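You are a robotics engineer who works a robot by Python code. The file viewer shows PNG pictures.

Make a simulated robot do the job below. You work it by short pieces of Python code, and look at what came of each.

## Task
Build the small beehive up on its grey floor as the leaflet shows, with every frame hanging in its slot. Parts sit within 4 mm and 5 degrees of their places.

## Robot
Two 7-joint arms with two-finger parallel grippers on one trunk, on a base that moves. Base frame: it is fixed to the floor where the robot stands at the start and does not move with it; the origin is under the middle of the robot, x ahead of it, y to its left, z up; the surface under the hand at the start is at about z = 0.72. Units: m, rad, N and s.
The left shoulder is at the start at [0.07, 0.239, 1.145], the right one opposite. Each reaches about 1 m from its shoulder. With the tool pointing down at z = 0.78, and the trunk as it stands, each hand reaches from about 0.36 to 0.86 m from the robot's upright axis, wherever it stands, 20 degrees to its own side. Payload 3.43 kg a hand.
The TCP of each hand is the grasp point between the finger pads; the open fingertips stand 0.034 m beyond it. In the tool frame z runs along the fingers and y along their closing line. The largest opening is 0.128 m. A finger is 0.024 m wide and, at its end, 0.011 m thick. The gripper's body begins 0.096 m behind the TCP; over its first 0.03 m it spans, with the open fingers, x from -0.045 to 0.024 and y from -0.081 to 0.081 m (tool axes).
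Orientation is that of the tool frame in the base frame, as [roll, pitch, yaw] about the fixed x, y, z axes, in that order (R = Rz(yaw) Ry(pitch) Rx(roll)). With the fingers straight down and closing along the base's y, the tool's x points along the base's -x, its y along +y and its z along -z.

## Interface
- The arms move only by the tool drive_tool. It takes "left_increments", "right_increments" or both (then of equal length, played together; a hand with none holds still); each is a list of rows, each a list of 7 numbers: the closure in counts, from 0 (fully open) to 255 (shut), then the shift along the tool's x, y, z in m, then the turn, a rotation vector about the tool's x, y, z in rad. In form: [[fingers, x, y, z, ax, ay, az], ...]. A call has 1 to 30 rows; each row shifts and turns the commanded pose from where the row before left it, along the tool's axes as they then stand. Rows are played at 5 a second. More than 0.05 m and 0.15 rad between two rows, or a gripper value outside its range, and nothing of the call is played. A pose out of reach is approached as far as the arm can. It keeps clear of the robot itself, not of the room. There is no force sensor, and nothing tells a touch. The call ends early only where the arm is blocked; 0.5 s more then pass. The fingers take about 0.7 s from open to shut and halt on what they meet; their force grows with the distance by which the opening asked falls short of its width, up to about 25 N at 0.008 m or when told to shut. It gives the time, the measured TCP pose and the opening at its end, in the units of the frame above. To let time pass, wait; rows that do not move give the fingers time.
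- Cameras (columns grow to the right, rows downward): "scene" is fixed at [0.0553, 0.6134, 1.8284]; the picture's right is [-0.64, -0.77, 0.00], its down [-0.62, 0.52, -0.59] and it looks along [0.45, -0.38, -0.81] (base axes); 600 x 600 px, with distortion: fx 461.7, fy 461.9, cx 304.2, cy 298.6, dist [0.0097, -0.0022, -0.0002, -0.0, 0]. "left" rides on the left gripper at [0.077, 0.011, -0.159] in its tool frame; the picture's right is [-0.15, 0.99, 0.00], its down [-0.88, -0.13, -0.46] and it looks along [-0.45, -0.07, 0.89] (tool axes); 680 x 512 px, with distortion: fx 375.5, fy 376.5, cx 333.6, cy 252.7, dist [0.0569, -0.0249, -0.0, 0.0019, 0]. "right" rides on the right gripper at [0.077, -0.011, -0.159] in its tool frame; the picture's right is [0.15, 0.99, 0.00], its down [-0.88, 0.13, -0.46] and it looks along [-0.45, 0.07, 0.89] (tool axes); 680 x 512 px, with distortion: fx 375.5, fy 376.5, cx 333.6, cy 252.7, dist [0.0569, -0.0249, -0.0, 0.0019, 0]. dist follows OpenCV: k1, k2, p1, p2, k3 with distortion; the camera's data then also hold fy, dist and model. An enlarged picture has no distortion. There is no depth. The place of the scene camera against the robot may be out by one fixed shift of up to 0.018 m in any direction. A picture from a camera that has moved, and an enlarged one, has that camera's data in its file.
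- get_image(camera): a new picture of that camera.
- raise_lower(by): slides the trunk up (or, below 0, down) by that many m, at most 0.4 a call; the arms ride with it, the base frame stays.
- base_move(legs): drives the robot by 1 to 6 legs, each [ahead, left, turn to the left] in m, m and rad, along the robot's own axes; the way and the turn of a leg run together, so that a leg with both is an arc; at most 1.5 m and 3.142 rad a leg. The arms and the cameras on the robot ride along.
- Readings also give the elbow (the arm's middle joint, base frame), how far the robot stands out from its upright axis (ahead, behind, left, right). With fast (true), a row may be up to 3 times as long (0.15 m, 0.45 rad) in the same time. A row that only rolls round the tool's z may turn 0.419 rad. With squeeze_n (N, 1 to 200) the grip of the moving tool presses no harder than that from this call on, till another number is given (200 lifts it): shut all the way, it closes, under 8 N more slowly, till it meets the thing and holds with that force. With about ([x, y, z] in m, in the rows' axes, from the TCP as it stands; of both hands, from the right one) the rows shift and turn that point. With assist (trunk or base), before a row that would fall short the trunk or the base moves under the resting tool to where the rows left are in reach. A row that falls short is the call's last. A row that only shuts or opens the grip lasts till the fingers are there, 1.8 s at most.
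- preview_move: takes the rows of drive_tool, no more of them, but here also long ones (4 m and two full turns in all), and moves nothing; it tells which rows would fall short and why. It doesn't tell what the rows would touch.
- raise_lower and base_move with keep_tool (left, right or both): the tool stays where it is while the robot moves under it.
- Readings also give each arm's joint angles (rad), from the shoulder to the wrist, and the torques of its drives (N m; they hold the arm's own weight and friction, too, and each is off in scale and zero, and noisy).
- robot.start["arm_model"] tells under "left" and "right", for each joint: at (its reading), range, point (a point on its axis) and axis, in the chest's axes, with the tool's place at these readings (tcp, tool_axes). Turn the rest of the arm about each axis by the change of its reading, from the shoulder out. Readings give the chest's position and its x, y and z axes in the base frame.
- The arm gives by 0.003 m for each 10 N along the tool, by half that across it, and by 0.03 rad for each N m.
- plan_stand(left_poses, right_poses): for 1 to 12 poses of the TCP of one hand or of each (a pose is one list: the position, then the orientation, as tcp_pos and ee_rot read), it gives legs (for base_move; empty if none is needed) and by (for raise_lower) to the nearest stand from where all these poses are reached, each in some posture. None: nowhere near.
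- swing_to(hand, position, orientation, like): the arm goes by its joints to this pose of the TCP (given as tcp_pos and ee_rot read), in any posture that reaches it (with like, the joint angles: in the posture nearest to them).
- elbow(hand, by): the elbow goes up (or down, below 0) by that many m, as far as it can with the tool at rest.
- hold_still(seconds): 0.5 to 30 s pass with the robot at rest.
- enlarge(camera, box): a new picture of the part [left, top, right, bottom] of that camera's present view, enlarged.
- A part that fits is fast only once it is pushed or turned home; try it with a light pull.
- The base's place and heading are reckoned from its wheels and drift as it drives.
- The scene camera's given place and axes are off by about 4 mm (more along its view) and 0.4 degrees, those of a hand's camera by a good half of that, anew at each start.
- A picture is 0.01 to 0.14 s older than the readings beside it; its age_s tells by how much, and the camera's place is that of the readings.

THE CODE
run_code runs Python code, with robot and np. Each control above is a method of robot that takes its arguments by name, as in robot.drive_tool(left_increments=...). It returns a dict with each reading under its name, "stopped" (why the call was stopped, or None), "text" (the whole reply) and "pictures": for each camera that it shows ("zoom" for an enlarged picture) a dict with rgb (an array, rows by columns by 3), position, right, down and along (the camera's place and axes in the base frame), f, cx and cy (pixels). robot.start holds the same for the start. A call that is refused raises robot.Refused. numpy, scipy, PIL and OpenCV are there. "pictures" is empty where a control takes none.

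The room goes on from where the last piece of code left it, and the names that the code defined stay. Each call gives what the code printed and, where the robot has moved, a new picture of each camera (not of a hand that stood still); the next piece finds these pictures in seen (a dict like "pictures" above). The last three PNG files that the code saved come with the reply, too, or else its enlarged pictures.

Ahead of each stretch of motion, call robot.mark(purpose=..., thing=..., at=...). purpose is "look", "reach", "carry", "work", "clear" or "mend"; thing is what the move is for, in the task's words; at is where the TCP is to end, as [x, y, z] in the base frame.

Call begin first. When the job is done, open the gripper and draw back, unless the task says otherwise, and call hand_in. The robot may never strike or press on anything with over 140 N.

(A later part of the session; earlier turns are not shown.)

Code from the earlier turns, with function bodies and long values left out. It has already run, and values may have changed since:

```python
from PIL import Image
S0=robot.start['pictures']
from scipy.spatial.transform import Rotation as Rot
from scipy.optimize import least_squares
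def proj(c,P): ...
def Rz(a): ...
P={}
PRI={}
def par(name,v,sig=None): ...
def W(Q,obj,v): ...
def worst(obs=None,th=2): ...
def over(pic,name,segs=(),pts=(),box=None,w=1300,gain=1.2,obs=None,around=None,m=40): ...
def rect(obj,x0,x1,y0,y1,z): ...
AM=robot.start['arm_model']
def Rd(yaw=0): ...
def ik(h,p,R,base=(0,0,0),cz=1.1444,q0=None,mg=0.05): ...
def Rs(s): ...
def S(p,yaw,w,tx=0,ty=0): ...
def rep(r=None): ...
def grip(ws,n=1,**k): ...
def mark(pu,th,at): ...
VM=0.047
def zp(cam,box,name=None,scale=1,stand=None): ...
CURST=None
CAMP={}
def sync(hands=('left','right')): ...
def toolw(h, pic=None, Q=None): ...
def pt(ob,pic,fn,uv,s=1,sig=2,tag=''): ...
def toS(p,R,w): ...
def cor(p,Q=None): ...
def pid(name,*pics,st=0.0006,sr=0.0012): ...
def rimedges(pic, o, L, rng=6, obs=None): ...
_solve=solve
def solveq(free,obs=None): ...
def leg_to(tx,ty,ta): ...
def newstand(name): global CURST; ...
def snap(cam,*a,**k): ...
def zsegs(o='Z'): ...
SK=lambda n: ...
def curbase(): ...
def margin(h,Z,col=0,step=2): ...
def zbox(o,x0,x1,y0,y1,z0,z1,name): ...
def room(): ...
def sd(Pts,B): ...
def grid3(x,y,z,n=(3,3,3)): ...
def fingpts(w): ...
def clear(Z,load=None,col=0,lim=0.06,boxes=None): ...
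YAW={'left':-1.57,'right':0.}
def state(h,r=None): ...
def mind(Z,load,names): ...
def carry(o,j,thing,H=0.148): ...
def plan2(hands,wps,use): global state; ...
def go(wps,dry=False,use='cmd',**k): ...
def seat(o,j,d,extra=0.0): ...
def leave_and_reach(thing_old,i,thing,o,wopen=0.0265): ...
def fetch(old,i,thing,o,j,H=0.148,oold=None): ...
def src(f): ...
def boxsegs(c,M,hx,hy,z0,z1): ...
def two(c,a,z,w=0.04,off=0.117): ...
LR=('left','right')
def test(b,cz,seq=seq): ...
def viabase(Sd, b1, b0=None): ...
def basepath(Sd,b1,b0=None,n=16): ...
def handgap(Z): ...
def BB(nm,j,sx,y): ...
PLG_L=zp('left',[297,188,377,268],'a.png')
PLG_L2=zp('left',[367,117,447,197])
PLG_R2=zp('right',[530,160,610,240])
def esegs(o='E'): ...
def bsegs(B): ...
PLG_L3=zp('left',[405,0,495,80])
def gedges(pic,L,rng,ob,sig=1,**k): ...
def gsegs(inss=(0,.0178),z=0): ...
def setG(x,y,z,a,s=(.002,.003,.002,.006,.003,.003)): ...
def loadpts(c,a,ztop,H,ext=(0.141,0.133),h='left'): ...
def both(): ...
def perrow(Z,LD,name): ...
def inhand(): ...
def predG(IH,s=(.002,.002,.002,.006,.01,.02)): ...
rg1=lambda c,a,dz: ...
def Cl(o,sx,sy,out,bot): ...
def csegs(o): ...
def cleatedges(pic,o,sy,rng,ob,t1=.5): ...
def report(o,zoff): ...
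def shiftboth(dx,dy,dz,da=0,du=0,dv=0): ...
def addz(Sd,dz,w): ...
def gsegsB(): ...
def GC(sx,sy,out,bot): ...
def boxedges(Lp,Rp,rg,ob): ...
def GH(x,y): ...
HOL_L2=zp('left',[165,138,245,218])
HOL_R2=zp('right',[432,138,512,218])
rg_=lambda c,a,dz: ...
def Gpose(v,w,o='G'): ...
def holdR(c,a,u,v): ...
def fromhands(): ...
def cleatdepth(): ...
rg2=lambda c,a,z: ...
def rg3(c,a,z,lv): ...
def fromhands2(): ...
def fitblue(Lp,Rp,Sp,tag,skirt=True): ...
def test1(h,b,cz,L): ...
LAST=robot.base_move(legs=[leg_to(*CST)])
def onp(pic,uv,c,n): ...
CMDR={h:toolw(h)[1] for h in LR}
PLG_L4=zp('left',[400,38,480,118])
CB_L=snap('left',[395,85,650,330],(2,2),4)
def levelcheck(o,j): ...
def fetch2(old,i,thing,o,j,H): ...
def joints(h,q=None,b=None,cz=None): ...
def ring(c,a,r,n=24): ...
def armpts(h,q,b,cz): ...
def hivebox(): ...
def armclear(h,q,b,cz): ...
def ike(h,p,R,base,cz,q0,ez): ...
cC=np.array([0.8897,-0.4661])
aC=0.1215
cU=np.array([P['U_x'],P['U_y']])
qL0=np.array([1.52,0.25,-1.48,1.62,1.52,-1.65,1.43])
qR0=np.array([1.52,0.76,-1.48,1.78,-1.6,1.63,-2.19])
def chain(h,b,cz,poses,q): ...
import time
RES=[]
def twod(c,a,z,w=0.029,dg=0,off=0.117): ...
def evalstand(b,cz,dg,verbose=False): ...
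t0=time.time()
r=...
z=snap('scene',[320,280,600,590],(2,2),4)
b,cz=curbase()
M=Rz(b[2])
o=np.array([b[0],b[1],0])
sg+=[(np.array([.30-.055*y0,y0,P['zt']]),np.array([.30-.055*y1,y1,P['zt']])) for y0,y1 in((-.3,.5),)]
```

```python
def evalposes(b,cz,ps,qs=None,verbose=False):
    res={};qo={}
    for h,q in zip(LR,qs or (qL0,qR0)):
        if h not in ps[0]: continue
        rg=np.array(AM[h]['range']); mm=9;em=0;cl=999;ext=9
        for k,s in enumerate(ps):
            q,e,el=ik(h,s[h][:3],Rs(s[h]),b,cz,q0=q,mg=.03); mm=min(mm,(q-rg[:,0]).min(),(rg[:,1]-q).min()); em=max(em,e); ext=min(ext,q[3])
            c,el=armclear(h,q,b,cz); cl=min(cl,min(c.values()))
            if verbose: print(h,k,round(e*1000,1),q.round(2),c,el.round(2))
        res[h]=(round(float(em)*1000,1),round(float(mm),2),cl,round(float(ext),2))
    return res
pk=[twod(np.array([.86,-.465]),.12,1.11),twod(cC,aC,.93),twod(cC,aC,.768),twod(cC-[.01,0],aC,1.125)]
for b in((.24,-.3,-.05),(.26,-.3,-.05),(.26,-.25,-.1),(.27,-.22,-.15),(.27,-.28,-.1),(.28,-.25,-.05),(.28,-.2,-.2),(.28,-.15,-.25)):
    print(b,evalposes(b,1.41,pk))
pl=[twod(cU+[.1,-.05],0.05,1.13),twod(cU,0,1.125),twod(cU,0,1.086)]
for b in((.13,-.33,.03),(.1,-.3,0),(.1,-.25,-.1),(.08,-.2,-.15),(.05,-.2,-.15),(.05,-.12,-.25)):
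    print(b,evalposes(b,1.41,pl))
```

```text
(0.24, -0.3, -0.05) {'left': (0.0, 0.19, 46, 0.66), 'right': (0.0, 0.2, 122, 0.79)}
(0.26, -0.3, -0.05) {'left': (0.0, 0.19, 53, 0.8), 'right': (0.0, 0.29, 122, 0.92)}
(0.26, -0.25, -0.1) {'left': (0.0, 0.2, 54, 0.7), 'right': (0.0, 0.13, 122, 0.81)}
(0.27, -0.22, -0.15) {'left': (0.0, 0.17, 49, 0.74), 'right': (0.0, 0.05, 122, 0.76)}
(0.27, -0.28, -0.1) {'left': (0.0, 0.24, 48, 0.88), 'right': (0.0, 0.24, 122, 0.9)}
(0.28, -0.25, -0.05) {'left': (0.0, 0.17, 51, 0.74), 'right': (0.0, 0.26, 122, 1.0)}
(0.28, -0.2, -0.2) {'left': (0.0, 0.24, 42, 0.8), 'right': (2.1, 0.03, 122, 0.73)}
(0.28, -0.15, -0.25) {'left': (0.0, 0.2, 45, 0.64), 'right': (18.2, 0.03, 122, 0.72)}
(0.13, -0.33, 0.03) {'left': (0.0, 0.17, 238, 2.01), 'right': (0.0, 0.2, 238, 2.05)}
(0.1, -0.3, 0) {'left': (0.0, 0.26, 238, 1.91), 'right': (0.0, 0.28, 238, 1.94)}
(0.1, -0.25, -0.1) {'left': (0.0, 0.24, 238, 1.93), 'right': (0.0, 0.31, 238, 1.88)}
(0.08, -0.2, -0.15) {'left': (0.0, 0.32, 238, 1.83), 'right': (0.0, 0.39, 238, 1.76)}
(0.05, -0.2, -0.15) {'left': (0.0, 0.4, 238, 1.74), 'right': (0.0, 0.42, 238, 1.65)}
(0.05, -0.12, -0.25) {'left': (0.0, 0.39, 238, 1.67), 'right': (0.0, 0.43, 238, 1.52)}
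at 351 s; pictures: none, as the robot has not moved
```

```python
par('pl_x',.779,.01);par('pl_y',-.26,.01);par('pl_zk',.75,.01);par('pl_rk',.009,.003);par('pl_zd',.73,.01);par('pl_rd',.023,.004)
def Cir(x,y,z,r): return lambda t:(lambda Q:np.array([Q[x]+Q[r]*np.cos(t),Q[y]+Q[r]*np.sin(t),Q[z] if isinstance(z,str) else z]))
KN=Cir('pl_x','pl_y','pl_zk','pl_rk'); DS=Cir('pl_x','pl_y','pl_zd','pl_rd')
def cirsegs(C,n=32): return [(C(2*np.pi*k/n)(P),C(2*np.pi*(k+1)/n)(P)) for k in range(n)]
PLG_S=zp('scene',[347,202,377,232])
pics=[PLG_L,PLG_L2,PLG_R2,PLG_L3,PLG_L4,PLG_S]
def sheet(pics,sg,name,w=500,obs=None,gain=1.6,cols=3):
    V=[over(p,'tmp.png',sg,w=w,gain=gain,obs=obs) for p in pics]; rws=int(np.ceil(len(V)/cols)); H=max(v['rgb'].shape[0] for v in V)
    im=np.zeros((H*rws,w*cols,3),np.uint8)
    for k,v in enumerate(V): a=v['rgb']; im[(k//cols)*H:(k//cols)*H+a.shape[0],(k%cols)*w:(k%cols)*w+a.shape[1]]=a
    Image.fromarray(im).save(name); return V
V=sheet(pics,cirsegs(KN)+cirsegs(DS),'a.png'); print([v['rgb'].shape for v in V])
```

```text
[(377, 500, 3), (377, 500, 3), (377, 500, 3), (377, 500, 3), (377, 500, 3), (500, 500, 3)]
at 351 s; pictures: tmp.png, a.png
```

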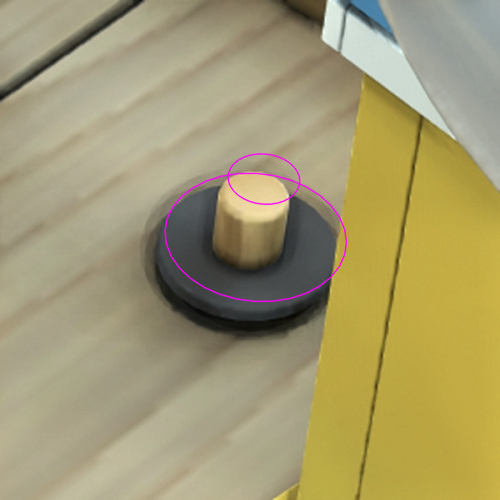

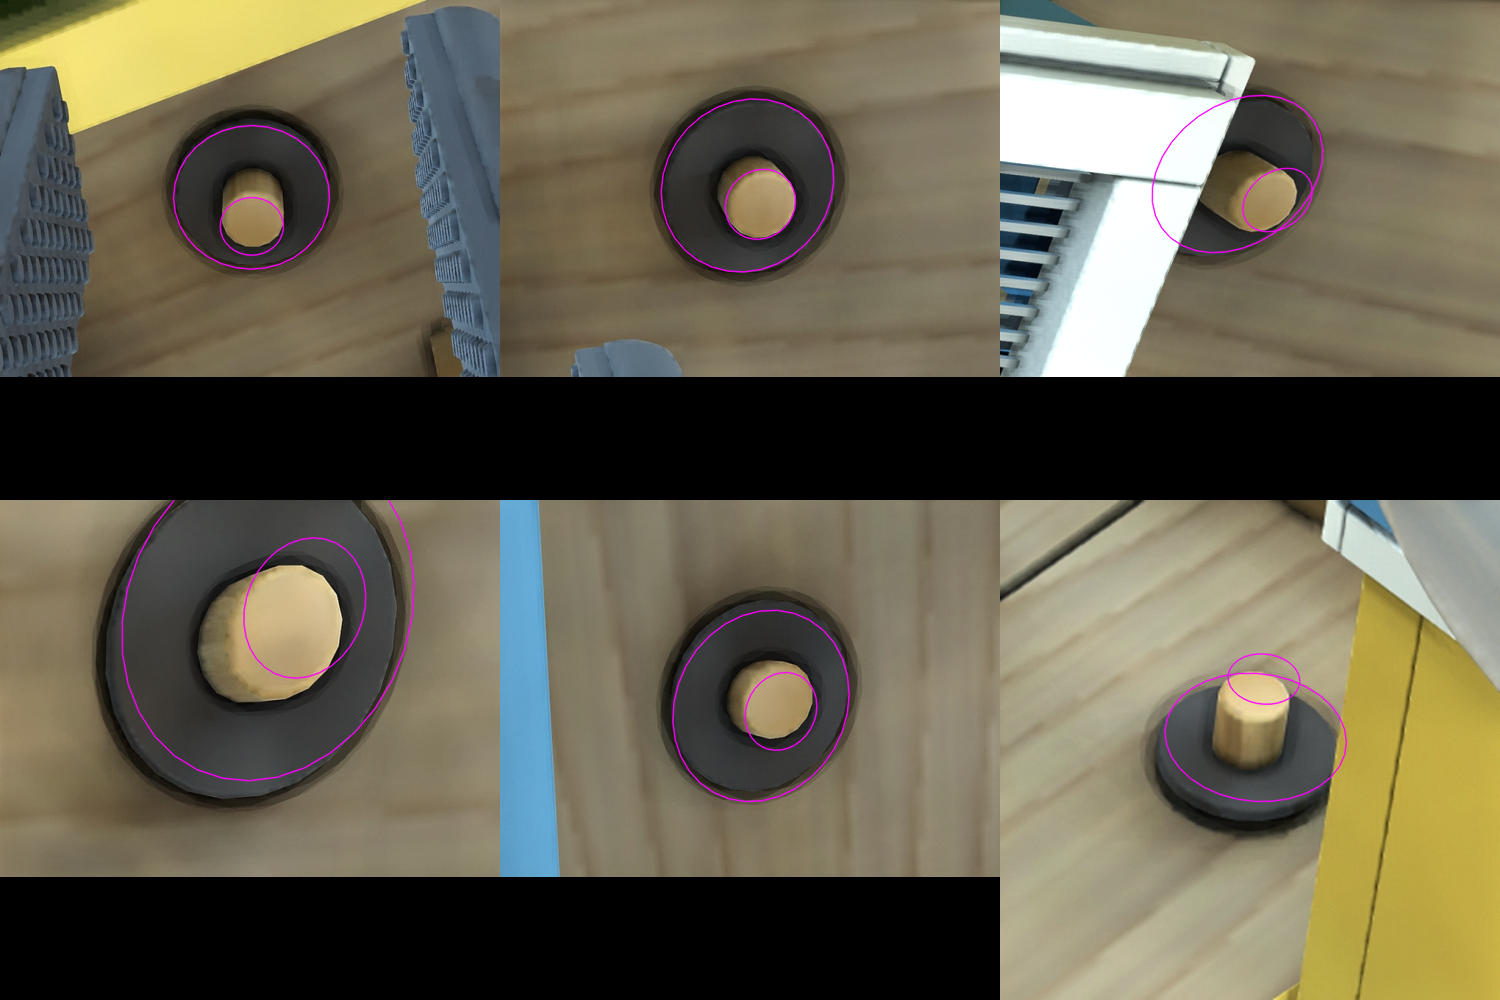

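```python
ob=[]
for v,uv in zip(V,((253,218),(264,204),(265,200),(284,131),(277,203),(252,197))): pt(ob,v,lambda Q:np.array([Q['pl_x'],Q['pl_y'],Q['pl_zk']]),uv,1,5)
for k,uv in((0,(251,193)),(1,(245,184)),(4,(259,196)),(5,(247,247))): pt(ob,V[k],lambda Q:np.array([Q['pl_x'],Q['pl_y'],Q['pl_zd']]),uv,1,5)
_solve(['pl_x','pl_y','pl_zk','pl_zd'],ob); worst(ob)
sheet(pics,cirsegs(KN)+cirsegs(DS),'a.png')
par('ho_x',cC[0],.005);par('ho_y',cC[1],.005);par('ho_z',.7307,.005);par('ho_r',.014,.004); HO=Cir('ho_x','ho_y','ho_z','ho_r')
HOL_3=over(CB_L,'tmp.png',around=[np.r_[cC,.73]],m=120,w=500,gain=1)
VH=sheet([HOL_L2,HOL_R2,HOL_3],cirsegs(HO),'b.png',gain=1.3)
RF=snap('scene',[170,320,360,510],(2,2),6); VRF=over(RF,'c.png',w=1140,gain=1)
```

```text
rms 0.74 pl_x=0.7808(0.5); pl_y=-0.2593(0.5); pl_zk=0.7424(1.2); pl_zd=0.7243(1.6)
at 351 s; pictures: tmp.png, b.png, c.png
```

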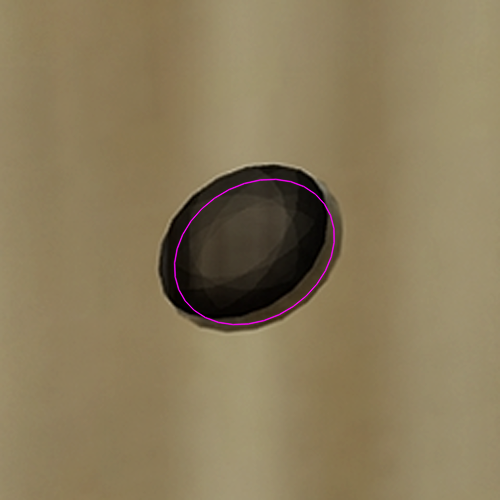

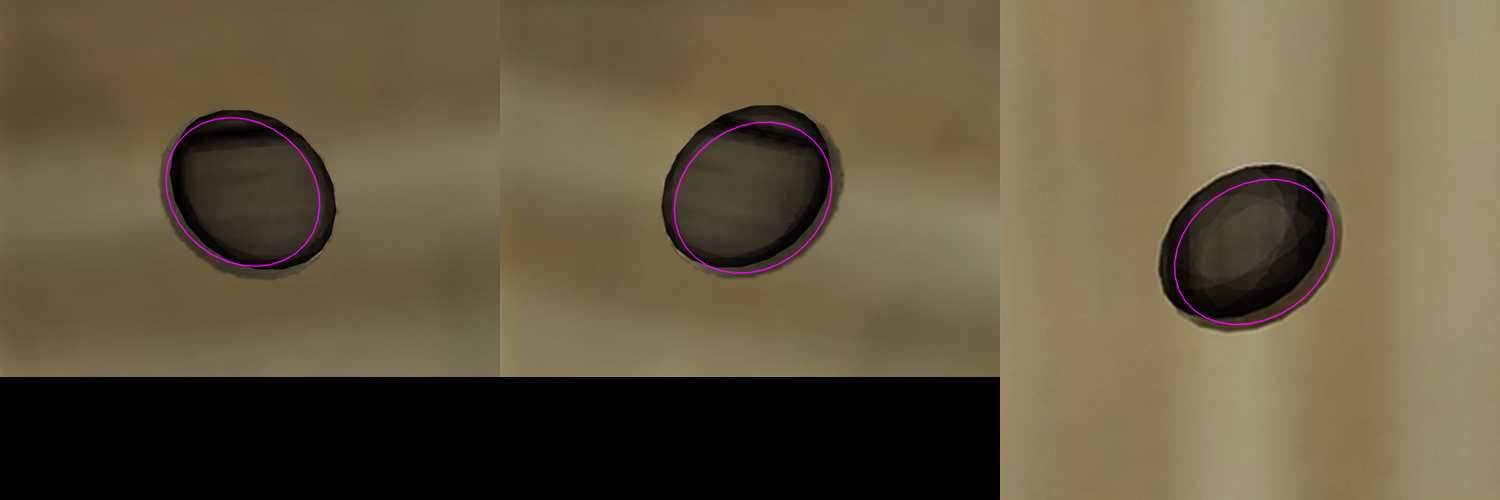

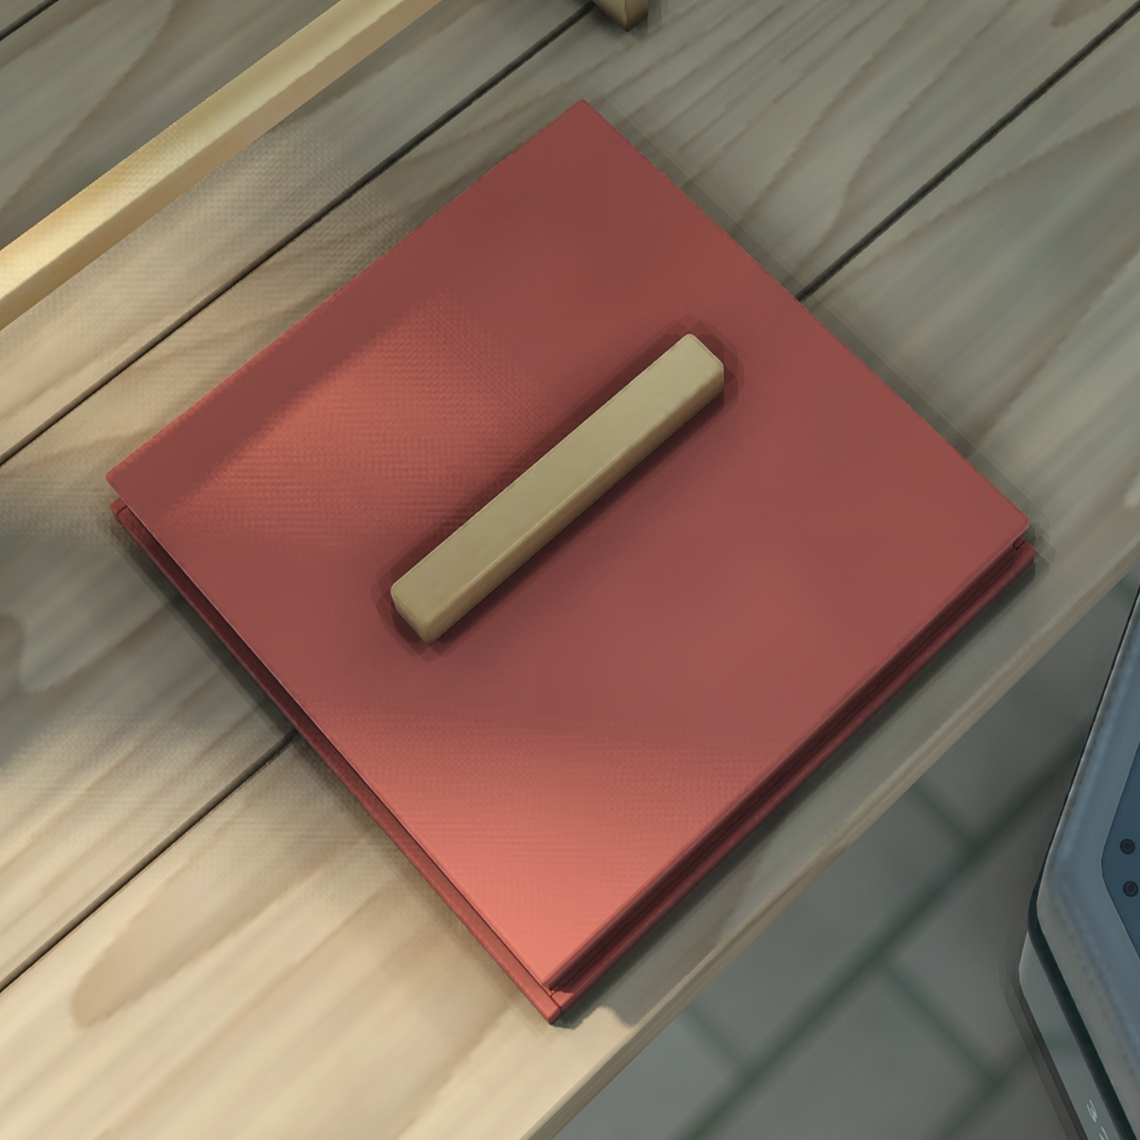

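```python
par('R_x',.46,.03);par('R_y',.41,.03);par('R_a',.06,.1);par('R_z',.752,.02);par('rx',.142,.02);par('ry',.134,.02);par('rhl',.07,.02);par('rhw',.01,.005);par('rhh',.02,.01)
Rt=lambda sx,sy:(lambda Q:W(Q,'R',[sx*Q['rx'],sy*Q['ry'],Q['R_z']])); Rb=lambda sx,sy:(lambda Q:W(Q,'R',[sx*(Q['hx']+Q['sk']),sy*(Q['hy']+Q['sk']),Q['zt']]))
Rh=lambda sx,sy,t:(lambda Q:W(Q,'R',[sx*Q['rhw'],sy*Q['rhl'],Q['R_z']+t*Q['rhh']]))
obR=[]
for f,uv in((Rt(1,-1),(583,98)),(Rt(-1,-1),(1030,521)),(Rt(-1,1),(548,981)),(Rt(1,1),(104,475)),(Rb(-1,-1),(1035,562)),(Rb(-1,1),(556,1025)),(Rb(1,1),(112,515)),(Rh(1,-1,1),(691,332)),(Rh(-1,-1,1),(725,364)),(Rh(-1,1,1),(425,622)),(Rh(1,1,1),(389,589)),(Rh(-1,-1,0),(723,389)),(Rh(-1,1,0),(430,645))): pt(obR,VRF,f,uv,1,2.5)
RK=['R_x','R_y','R_a','R_z','rx','ry','rhl','rhw','rhh']; _solve(RK,obR); worst(obR)
# plug approach search
P['pl_zk']=0.743; P['pl_zd']=0.7252
def Rtool(yaw,pitch): return Rd(yaw)@Rot.from_rotvec([0,pitch,0]).as_matrix()
def plugpose(yaw,pitch):
    R=Rtool(yaw,pitch); tipz=P['pl_zd']+0.002+0.012*abs(np.sin(pitch))   # lowest finger corner 2 mm over the disc
    tip=np.array([P['pl_x'],P['pl_y'],tipz]); tip[:2]+=R[:2,2]*0.006
    return tip-R[:,2]*0.034,R
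BODY=np.r_[grid3((-.045,.024),(-.081,.081),(-.16,-.096),(3,7,3)),grid3((.05,.1),(-.035,.035),(-.19,-.135),(2,3,2)),grid3((-.04,.04),(-.04,.04),(-.28,-.16),(3,3,4)),fingpts(.04)]
def boxes2(): return [hivebox(),zbox('U',-.06,.06,-.143,.143,.87,1.015,'cleat')]+[x for x in room() if x[3] in('leaflet','shelf','wall','leaflet base')]
HIVETOP=1.06; out=[]
for yaw in np.arange(-3.1,3.2,.2):
    for pitch in(-.5,-.35,-.2,0,.2,.35,.5):
        p,R=plugpose(yaw,pitch); m=min(sd(BODY@R.T+p-R[:,2]*u,B).min() for B in boxes2() for u in(0,.05,.1)); out.append((round(m*1000),round(yaw,1),pitch,(-R[:2,2]).round(2)))
out.sort(key=lambda t:-t[0]); print(*out[:14],sep='\n'); print([o for o in out if o[2]==0][:4]); print([o for o in out if abs(o[2])==.2][:6]); print([o for o in out if o[3][1]>0.1][:5]); HIVETOP=P['U_z']
```

```text
rms 0.57 R_x=0.4527(0.6); R_y=0.4001(0.4); R_a=0.0624(2.1); R_z=0.7621(1.8); rx=0.1377(0.6); ry=0.1290(0.6); rhl=0.0791(0.4); rhw=0.0099(0.5); rhh=0.0241(1.6)
(28, np.float64(-1.1), 0.5, array([ 0.22, -0.43]))
(26, np.float64(-1.3), 0.5, array([ 0.13, -0.46]))
(24, np.float64(1.9), -0.5, array([ 0.15, -0.45]))
(22, np.float64(-1.3), 0.35, array([ 0.09, -0.33]))
(17, np.float64(-1.5), 0.5, array([ 0.03, -0.48]))
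(17, np.float64(1.7), -0.5, array([ 0.06, -0.48]))
(15, np.float64(-1.5), 0.35, array([ 0.02, -0.34]))
(14, np.float64(-1.5), 0.2, array([ 0.01, -0.2 ]))
(14, np.float64(1.7), -0.35, array([ 0.04, -0.34]))
(12, np.float64(-1.1), 0.35, array([ 0.16, -0.31]))
(11, np.float64(-1.3), 0.2, array([ 0.05, -0.19]))
(11, np.float64(-0.9), 0.5, array([ 0.3 , -0.38]))
(10, np.float64(1.1), 0, array([-0., -0.]))
(8, np.float64(1.5), -0.2, array([-0.01, -0.2 ]))
[(10, np.float64(1.1), 0, array([-0., -0.])), (6, np.float64(2.9), 0, array([-0., -0.])), (5, np.float64(0.9), 0, array([-0., -0.])), (3, np.float64(-1.7), 0, array([-0., -0.]))]
[(14, np.float64(-1.5), 0.2, array([ 0.01, -0.2 ])), (11, np.float64(-1.3), 0.2, array([ 0.05, -0.19])), (8, np.float64(1.5), -0.2, array([-0.01, -0.2 ])), (2, np.float64(-1.7), 0.2, array([-0.03, -0.2 ])), (1, np.float64(1.7), -0.2, array([ 0.03, -0.2 ])), (-5, np.float64(-1.1), 0.2, array([ 0.09, -0.18]))]
[(-9, np.float64(0.7), 0.2, array([0.15, 0.13])), (-14, np.float64(-1.1), -0.2, array([-0.09,  0.18])), (-15, np.float64(1.9), 0.2, array([-0.06,  0.19])), (-16, np.float64(-1.3), -0.5, array([-0.13,  0.46])), (-16, np.float64(-1.3), -0.35, array([-0.09,  0.33]))]
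at 351 s; pictures: none, as the robot has not moved
```

```python
def Sof(p,R,w,near=0):
    s=toS(p,R,w); s[3]+=2*np.pi*np.round((near-s[3])/(2*np.pi)); return s
HIVETOP=1.06
for yaw,pitch in((-1.1,.5),(-1.1,.7),(-1.0,.7),(-.9,.8),(-1.2,.7)):
    p,R=plugpose(yaw,pitch); print(yaw,pitch,{B[3]:round(1000*min(sd(BODY@R.T+p-R[:,2]*u,B).min() for u in(0,.05,.1))) for B in boxes2()},'lowest',(BODY@R.T+p)[:,2].min().round(3))
p,R=plugpose(-1.05,.7); dl=np.array([P['U_x']-P['pl_x'],P['U_y']-P['pl_y'],1.047-P['pl_zd']])
plg=[{'right':Sof(x,R,.04,-1)} for x in(np.array([.8,-.45,1.13]),p-R[:,2]*.12,p,p-R[:,2]*.1+[0,0,.3],p+dl+[0,0,.04],p+dl)]
rf=[{'left':S(x,y,.04)} for x,y in(([.5,.1,1.15],-.8),([.453,.4,.9],-1.508),([.453,.4,.8],-1.508),([.47,.3,1.05],-1.52),([.52,-.05,1.19],-1.55),([.545,-.292,1.18],-1.575),([.545,-.292,1.135],-1.575))]
for b in((.15,-.35,.03),(.14,-.3,0),(.13,-.3,0.1)):
    print(b,'board',evalposes(b,1.41,pl))
    for cz in(1.2,1.26): print('   ',cz,'plug',evalposes(b,cz,plg),'roof',evalposes(b,cz,rf))
HIVETOP=P['U_z']
```

```text
-1.1 0.5 {'hive': 40, 'cleat': 122, 'leaflet': 40, 'leaflet base': 41, 'shelf': 28, 'wall': 123} lowest 0.727
-1.1 0.7 {'hive': 51, 'cleat': 133, 'leaflet': 50, 'leaflet base': 50, 'shelf': 30, 'wall': 106} lowest 0.727
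-1.0 0.7 {'hive': 60, 'cleat': 143, 'leaflet': 46, 'leaflet base': 46, 'shelf': 30, 'wall': 89} lowest 0.727
-0.9 0.8 {'hive': 62, 'cleat': 160, 'leaflet': 53, 'leaflet base': 52, 'shelf': 30, 'wall': 51} lowest 0.727
-1.2 0.7 {'hive': 42, 'cleat': 124, 'leaflet': 54, 'leaflet base': 54, 'shelf': 30, 'wall': 123} lowest 0.727
(0.15, -0.35, 0.03) board {'left': (0.0, 0.1, 221, 2.1), 'right': (0.0, 0.18, 220, 2.09)}
    1.2 plug {'right': (0.0, 0.37, 62, 0.93)} roof {'left': (0.0, 0.03, 169, 1.59)}
    1.26 plug {'right': (0.0, 0.37, 46, 0.74)} roof {'left': (0.0, 0.13, 201, 1.5)}
(0.14, -0.3, 0) board {'left': (0.0, 0.14, 221, 2.04), 'right': (0.0, 0.16, 221, 2.07)}
    1.2 plug {'right': (0.0, 0.29, 47, 0.9)} roof {'left': (0.0, 0.03, 181, 1.74)}
    1.26 plug {'right': (0.0, 0.36, 29, 0.69)} roof {'left': (0.0, 0.13, 216, 1.66)}
(0.13, -0.3, 0.1) board {'left': (0.0, 0.25, 221, 1.92), 'right': (0.0, 0.12, 221, 2.12)}
    1.2 plug {'right': (0.0, 0.31, 55, 0.99)} roof {'left': (0.0, 0.03, 195, 1.7)}
    1.26 plug {'right': (0.0, 0.33, 40, 0.81)} roof {'left': (0.0, 0.15, 228, 1.62)}
at 351 s; pictures: none, as the robot has not moved
```

```python
PST=np.array([.26,-.29,-.06]); sync()
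rdy=viabase(twod(np.array([.85,-.467]),.12,1.125,0.029),PST); print(rdy)
s0=state('left'); r0=state('right'); CMDR['right']=toolw('right')[1]
w=[({'left':S([s0[0],s0[1],1.13],s0[3],0.0265)},0.03,0.03),(rdy,VM,0)]
rows,Z=go(w,dry=True)
for c in(0,1): clear(Z,None,c,.1); print(margin(LR[c],Z,c))
print('gap',handgap(Z),perrow(Z,fingpts(.029),'hive'))
Zb=basepath(rdy,PST)
for c in(0,1): clear(Zb,None,c,.12)
print(leg_to(*PST))
```

```text
{'left': array([ 0.6517, -0.1924,  1.125 , -0.112 ,  0.    ,  0.    ,  0.029 ]), 'right': array([ 0.6255, -0.425 ,  1.125 , -0.112 ,  0.    ,  0.    ,  0.029 ])}
14 rows; every row is in reach
14 rows; clearance: fingers-hive -16@0
(np.float64(0.28), np.float64(0.0), np.float64(1.32), array([ 1.41,  0.22, -1.49,  1.62,  1.42, -1.63,  1.58]))
14 rows; clearance: fingers-hive 48@14
(np.float64(0.36), np.float64(0.0), np.float64(1.36), array([ 1.38,  0.76, -1.43,  1.71, -1.7 ,  1.6 , -2.38]))
gap 0.07 [-16.  -1.  27.  52.  52.  52.  51.  51.  50.  50.  49.  49.  48.  48.  48.]
15 rows; clearance: fingers-hive 48@0
15 rows; clearance: fingers-hive 48@0
[0.20360022668153466, -0.2581891922979535, 0.23199999999999998]
at 351 s; pictures: scene
```

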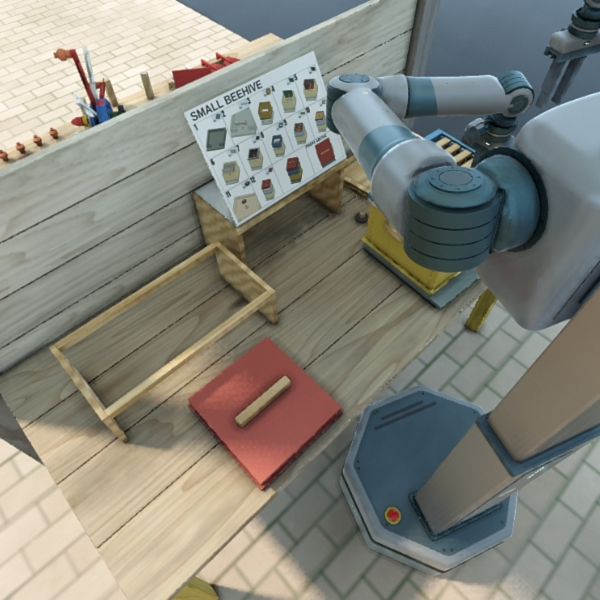

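```python
sc=cor(dict(S0['scene'],cam='scene'))
def f(v):
    a=np.array([.09,-.0204,1.286])+Rz(-.298)@v; b=np.array([.1051,-.0007,1.4115])+Rz(-.3)@v
    return np.r_[proj(sc,a)-(535,365),proj(sc,b)-(529,330)]
r=least_squares(f,[0,.1,-.25]); print('chest lower corner',r.x.round(3),r.fun.round(1)); assert 1.41+r.x[2]>1.09
mark('clear','light frame',s0[:3]+[0,0,0.07]); grip({'left':0.0265})
gC=twod(cC,aC,0.7407+0.027)
mark('reach','crown board',gC['left']); go(w)
La=snap('left',[0,0,680,330],(2,1),2); Ra=snap('right',[200,0,680,330],(2,1),2)
LAST=robot.base_move(legs=[leg_to(*PST)]); newstand('sF'); sync(); rep()
sg=list(zsegs('U'))
for j in range(6): sg+=rect('U',0.08-0.036*j,0.10-0.036*j,-P['kl'],P['kl'],P['U_z']-0.004)
over(La,'a.png',sg,w=1200); SC13=snap('scene',[340,100,530,290],(2,2),6); over(SC13,'c.png',sg,w=1100,gain=1)
```

```text
chest lower corner [ 0.034 -0.072 -0.41 ] [-9.4 -3.8  8.5  3.4]
Traceback (most recent call last):
  File "code168", line 5, in <module>
    r=least_squares(f,[0,.1,-.25]); print('chest lower corner',r.x.round(3),r.fun.round(1)); assert 1.41+r.x[2]>1.09
                                                                                                    ^^^^^^^^^^^^^^^^
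AssertionError
at 351 s; pictures: none, as the robot has not moved
```

```python
z=snap('scene',[400,60,600,360],(2,2),4); VC=over(z,'a.png',w=1200,gain=1)
b,cz=curbase(); o=np.array(LAST['chest position']); M=Rz(b[2])
sg=[]
for yy in(.12,.15):
    C=[o+M@[x,yy,zz] for x,zz in((-.05,.1),(.12,.1),(.12,-.25),(-.05,-.25))]; sg+=[(C[i],C[(i+1)%4]) for i in range(4)]
VC=over(z,'a.png',sg,w=1200,gain=1)
import pprint; pprint.pprint({k:v for k,v in robot.start['arm_model']['left'].items() if k=='point'})
```

```text
{'point': [[0.0651, 0.1632, 0.0007],
           [0.0651, 0.2393, 0.0007],
           [0.1614, 0.3235, -0.0125],
           [0.4064, 0.4987, -0.0292],
           [0.4944, 0.4441, 0.0148],
           [0.6269, 0.2858, 0.1136],
           [0.6273, 0.2858, 0.0586]]}
at 351 s; pictures: a.png
```

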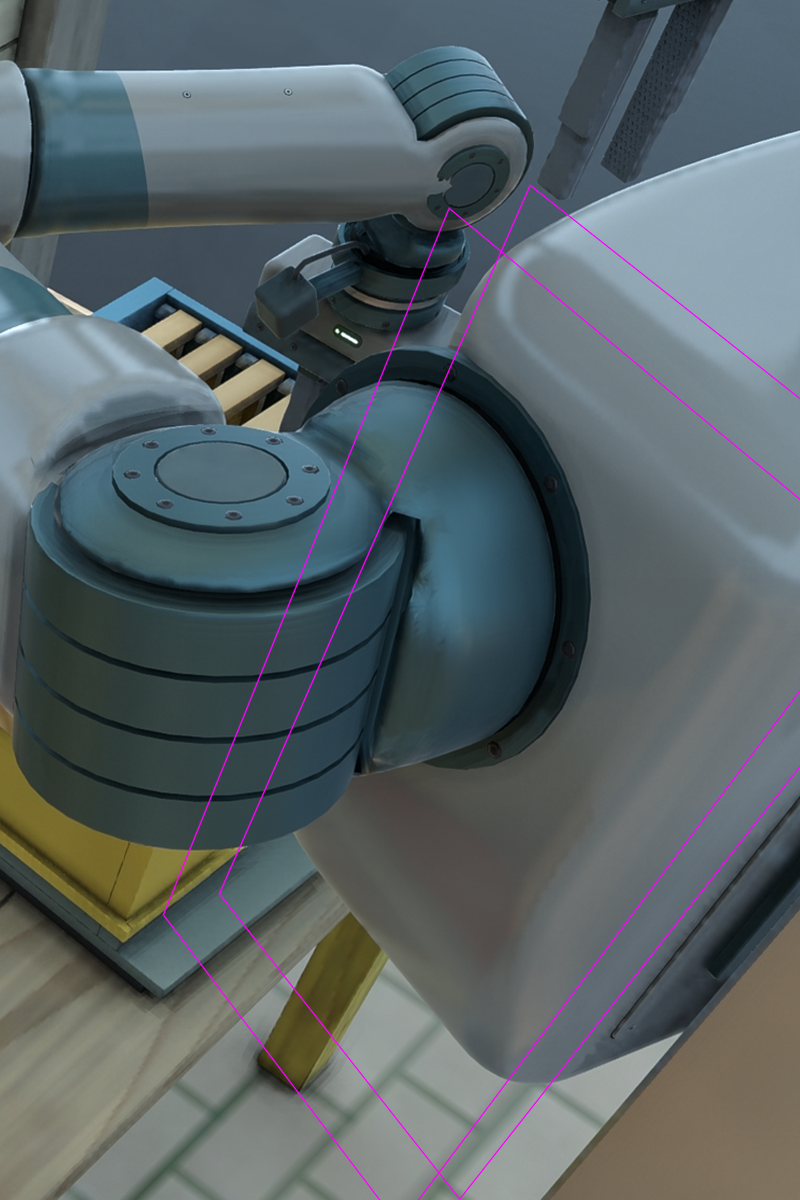

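```python
mark('clear','light frame',s0[:3]+[0,0,0.07]); grip({'left':0.0265})
gC=twod(cC,aC,0.7407+0.027)
mark('reach','crown board',gC['left']); go(w)
La=snap('left',[0,0,680,330],(2,1),2); Ra=snap('right',[200,0,680,330],(2,1),2)
LAST=robot.base_move(legs=[leg_to(*PST)]); newstand('sF'); sync(); rep()
sg=list(zsegs('U'))
for j in range(6): sg+=rect('U',0.08-0.036*j,0.10-0.036*j,-P['kl'],P['kl'],P['U_z']-0.004)
over(La,'a.png',sg,w=1200); SC13=snap('scene',[340,100,530,290],(2,2),6); over(SC13,'c.png',sg,w=1100,gain=1)
```

```text
{'left': 0.0259}
14 rows left err [ 2.4 -0.7 -2.9  1.1 -0.5  4.8] w 0.0285
14 rows right err [ 2.8  1.6  1.1 -5.4 -2.4  1.7] w 0.0294
left [ 0.8315 -0.3357  1.1246  0.1344 -0.0037  0.003 ] w 0.0285 q [ 1.4   0.24 -1.48  1.67  1.42 -1.63  1.61] el [ 0.76 -0.    1.35]
right [ 0.8633 -0.5666  1.129   0.1294 -0.0045 -0.0011] w 0.0294 q [ 1.39  0.75 -1.43  1.74 -1.7   1.61 -2.35] el [ 0.63 -0.81  1.36]
t 358.3 base [0.2594, -0.2792, -0.057] chest [0.2624, -0.2833, 1.4115] stopped None
at 358 s; pictures: scene, right, left, a.png, c.png
```

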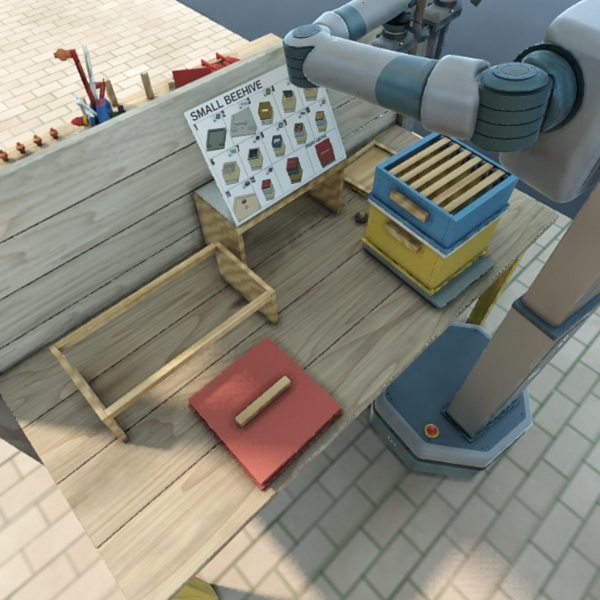

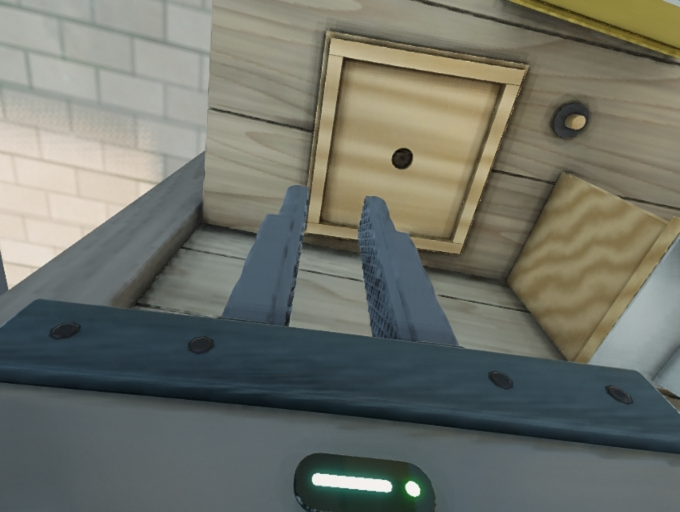

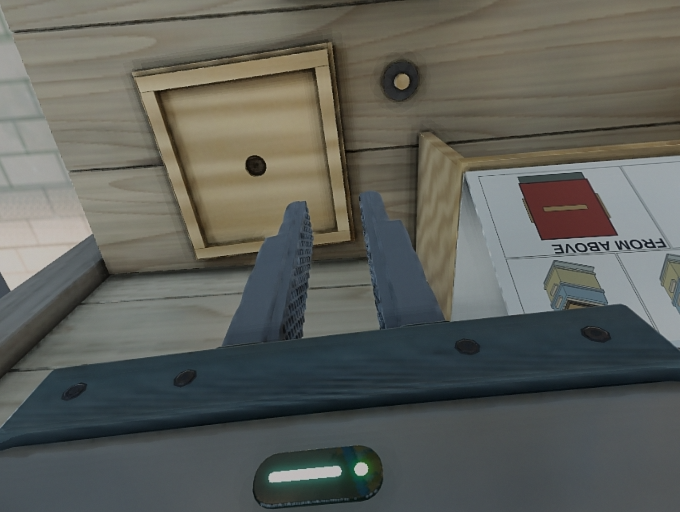

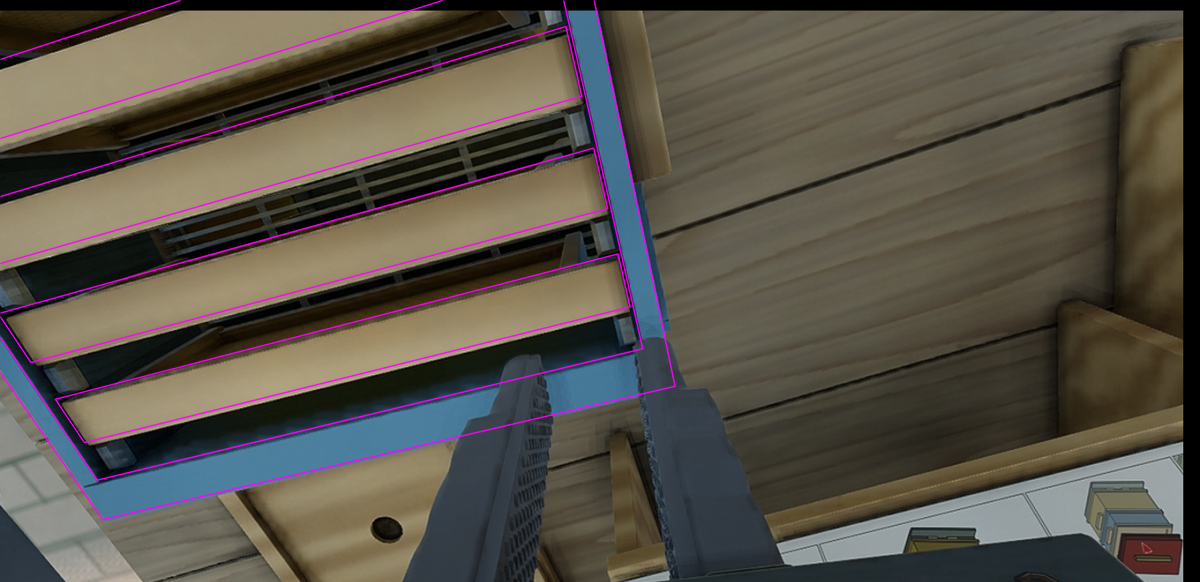

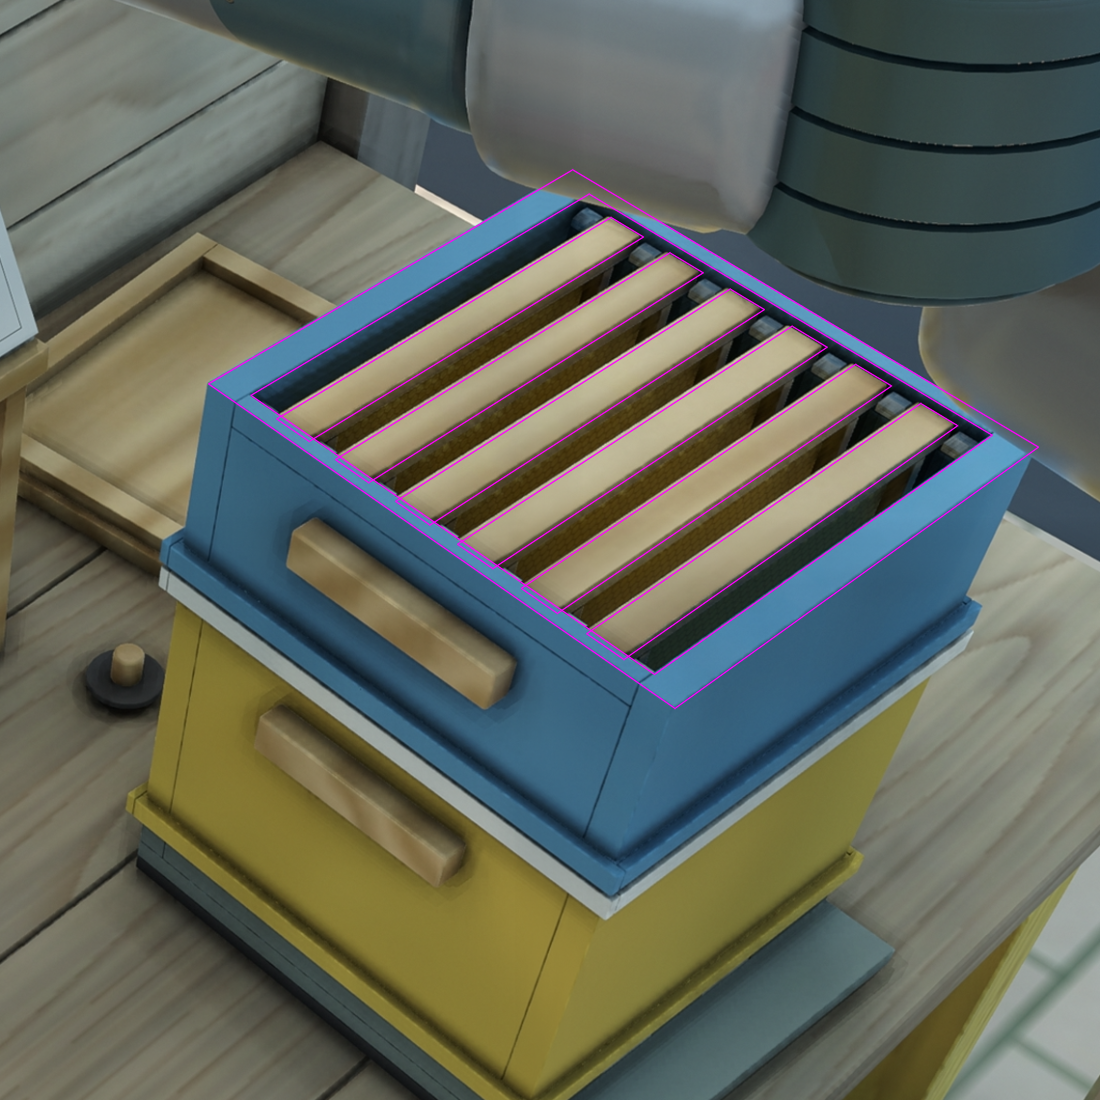

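```python
L16=snap('left',[110,20,440,280],(2,2),4); R16=snap('right',[280,10,610,270],(2,2),4)
par('C_x',cC[0],.001);par('C_y',cC[1],.001);par('C_a',aC,.003);par('C_z',.7407,.001); CKS=['C_x','C_y','C_a','C_z']
P['sF_x']=.001;P['sF_y']=-.002;P['sF_a']=-.012; PRI['sF_a']=(-.01,.015)
ob=[]
for pic,uv in((CAMP['left'],(255.5,165)),(CAMP['right'],(402,157.5))): pt(ob,pic,lambda Q:np.array([Q['C_x'],Q['C_y'],.730]),uv,1,1)
for pic,uv in((CAMP['left'],(401.5,82)),(CAMP['right'],(578,123))): pt(ob,pic,lambda Q:np.array([Q['pl_x'],Q['pl_y'],Q['pl_zk']]),uv,1,1)
solveq(SK('sF'),ob)
kL=pid('L16',L16); kR=pid('R16',R16)
for rg in(8,4):
    ob=[]
    rimedges(L16,'C',[('R','o',.05,.95),('L','j',.1,.9),('F','j',.1,.9),('B','o',.05,.35)],rg,ob); rimedges(R16,'C',[('L','o',.05,.95),('R','j',.1,.6),('F','j',.1,.9),('B','o',.75,.95)],rg,ob)
    rimedges(SC13,'C',[('B','o',.05,.5),('R','o',.65,.95)],3,ob)
    solveq(SK('sF')+CKS+kL+kR,ob)
worst(ob)
sg=esegs('C')+cirsegs(KN); over(L16,'a.png',sg,w=1000,obs=ob);over(R16,'b.png',sg,w=1000,obs=ob)
```

```text
rms 0.43 sF_x=-0.0000; sF_y=-0.0079; sF_a=-0.0047
rms 0.24 sF_x=-0.0010; sF_y=-0.0064; sF_a=-0.0066; C_x=0.8889; C_y=-0.4654; C_a=0.1207; C_z=0.7409
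rms 0.23 sF_x=-0.0010; sF_y=-0.0064; sF_a=-0.0065; C_x=0.8890; C_y=-0.4655; C_a=0.1206; C_z=0.7408
at 358 s; pictures: a.png, b.png
```

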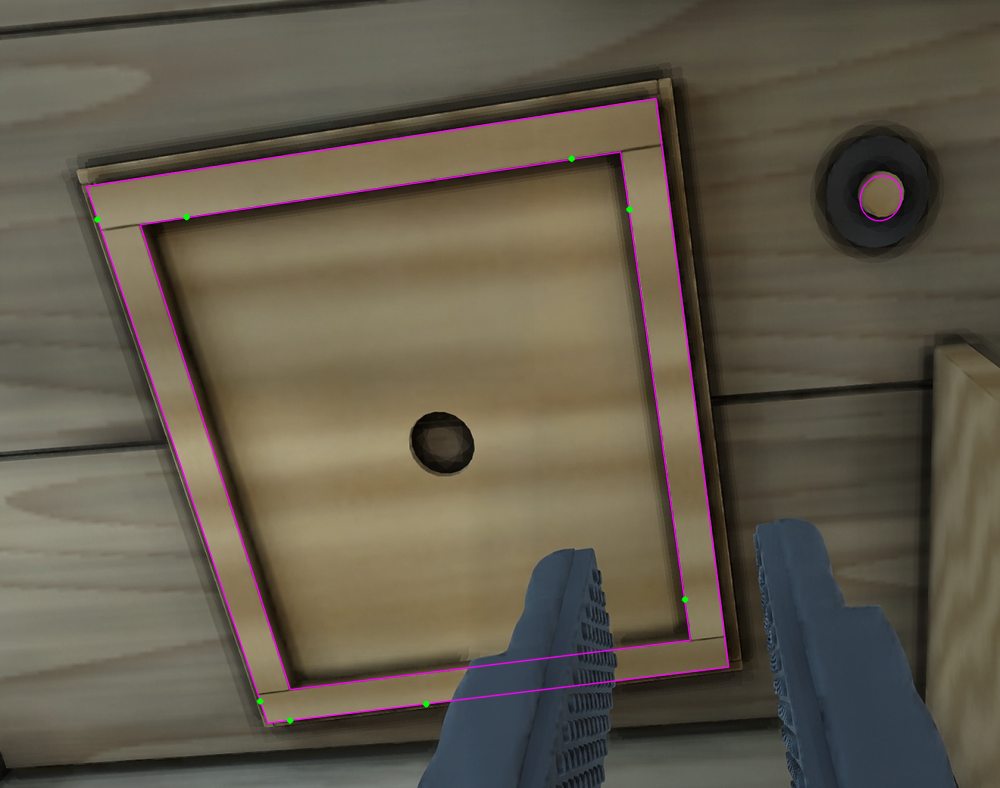

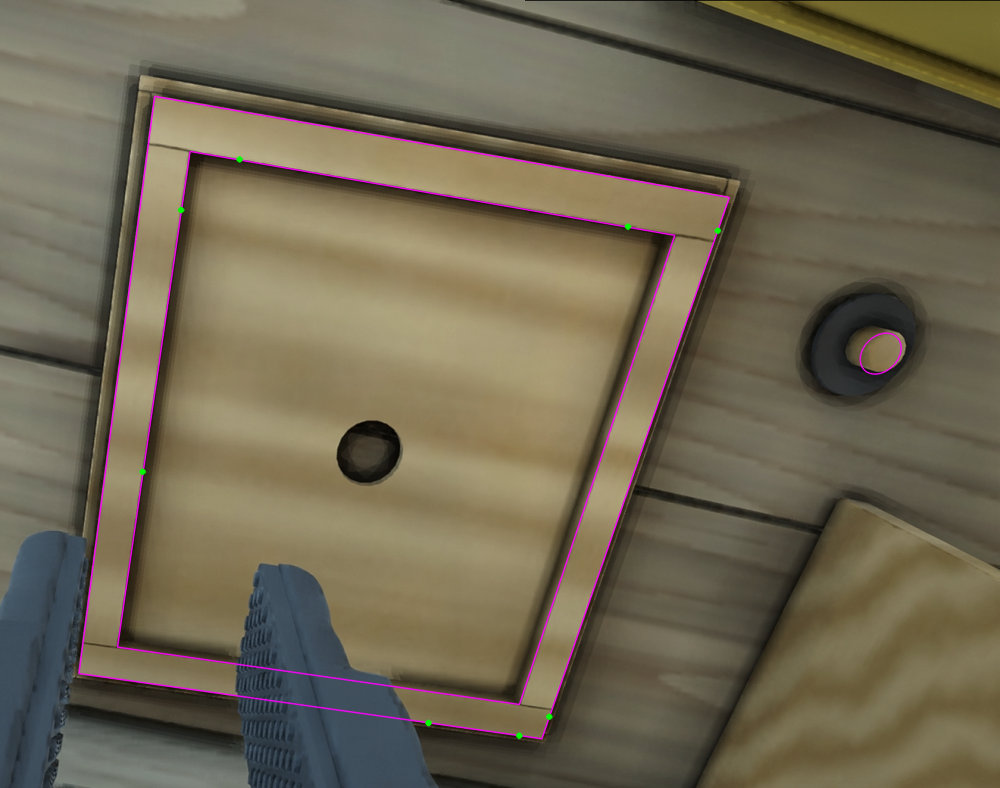

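```python
sync(); CMDR={h:toolw(h)[1] for h in LR}; YAW['left']=YAW['right']=0.12
cC=np.array([P['C_x'],P['C_y']]); aC=P['C_a']; STACKTOP=P['C_z']
def roombase():
    (x,y,a),cz=curbase(); s=CURST; return (x+P[s+'_x'],y+P[s+'_y'],a+P[s+'_a']),cz
def predictarm(h,Z,col):
    b,cz=roombase(); q=np.array(LAST[h+'_joint angles']); worst_={}
    for s in Z[:,7*col:7*col+7]:
        q,e,el=ik(h,s[:3],Rs(s),b,cz,q0=q,mg=.03); c,el=armclear(h,q,b,cz)
        for k,v in c.items(): worst_[k]=min(v,worst_.get(k,999))
    return worst_,el.round(2),round(e*1000,1),q.round(2)
w1=[(twod(cC-[.005,0],aC,0.90),VM,0)]; hov=twod(cC,aC,P['C_z']+.034+.014); gC=twod(cC,aC,P['C_z']+.027)
rows,Z=go(w1+[(gC,.03,0)],dry=True)
for c in(0,1): clear(Z,None,c,.08); print(predictarm(LR[c],Z,c))
assert predictarm('left',Z,0)[0]['hive']>30 and mind(Z,None,('leaflet','leaflet base','shelf','wall','hive'))>0.03
mark('reach','crown board',gC['left']); go(w1)
rows,Z=plan2(list(LR),[(gC,.03,0)],'cmd'); pa=predictarm('left',Z,0); print(LAST['left_elbow'],pa); assert pa[0]['hive']>25
go([(hov,0.035,0)]); print(armclear('left',np.array(LAST['left_joint angles']),*roombase()),LAST['left_elbow'])
L17=snap('left',[0,0,420,420],(2,2),2.5); R17=snap('right',[260,0,680,420],(2,2),2.5)
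setG(P['C_x'],P['C_y'],P['C_z'],aC,(.001,.003,.002,.006,.001,.001))
over(L17,'a.png',gsegs(),w=900);over(R17,'b.png',gsegs(),w=900)
```

```text
12 rows; every row is in reach
12 rows; clearance: hand-leaflet 41@6, hand-leaflet base 42@8, hand-shelf 37@9, fingers-stack -7@12, fingers-table 16@12
({'hive': 49, 'leaflet': 54, 'shelf': 83, 'wall': 139}, array([ 0.69, -0.12,  1.17]), np.float64(0.0), array([ 0.96, -0.03, -1.67,  0.77,  1.17, -1.1 ,  1.11]))
12 rows; clearance: fingers-stack -7@12, fingers-table 16@12
({'hive': 187, 'leaflet': 319, 'shelf': 321, 'wall': 123}, array([ 0.63, -0.69,  1.18]), np.float64(0.0), array([ 0.95,  0.41, -1.54,  0.88, -1.89,  1.05, -2.77]))
8 rows left err [ 1.8 -3.7 -2.4 -3.3  2.1  0.9] w 0.0285
8 rows right err [ 3.1 -2.8 -2.9  1.5 -2.9  1.3] w 0.0294
[0.7331, -0.0467, 1.2257] ({'hive': 49, 'leaflet': 54, 'shelf': 83, 'wall': 139}, array([ 0.69, -0.12,  1.17]), np.float64(0.0), array([ 0.96, -0.03, -1.66,  0.76,  1.16, -1.1 ,  1.11]))
5 rows left err [-0.6  2.3  2.2 -1.   4.4 -0.1] w 0.0285
5 rows right err [-1.6  0.9 -0.1  1.9 -1.6  0.7] w 0.0294
({'hive': 66, 'leaflet': 53, 'shelf': 95, 'wall': 144}, array([ 0.7004, -0.0873,  1.1775])) [0.7026, -0.0845, 1.177]
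at 362 s; pictures: scene, right, left, a.png, b.png
```

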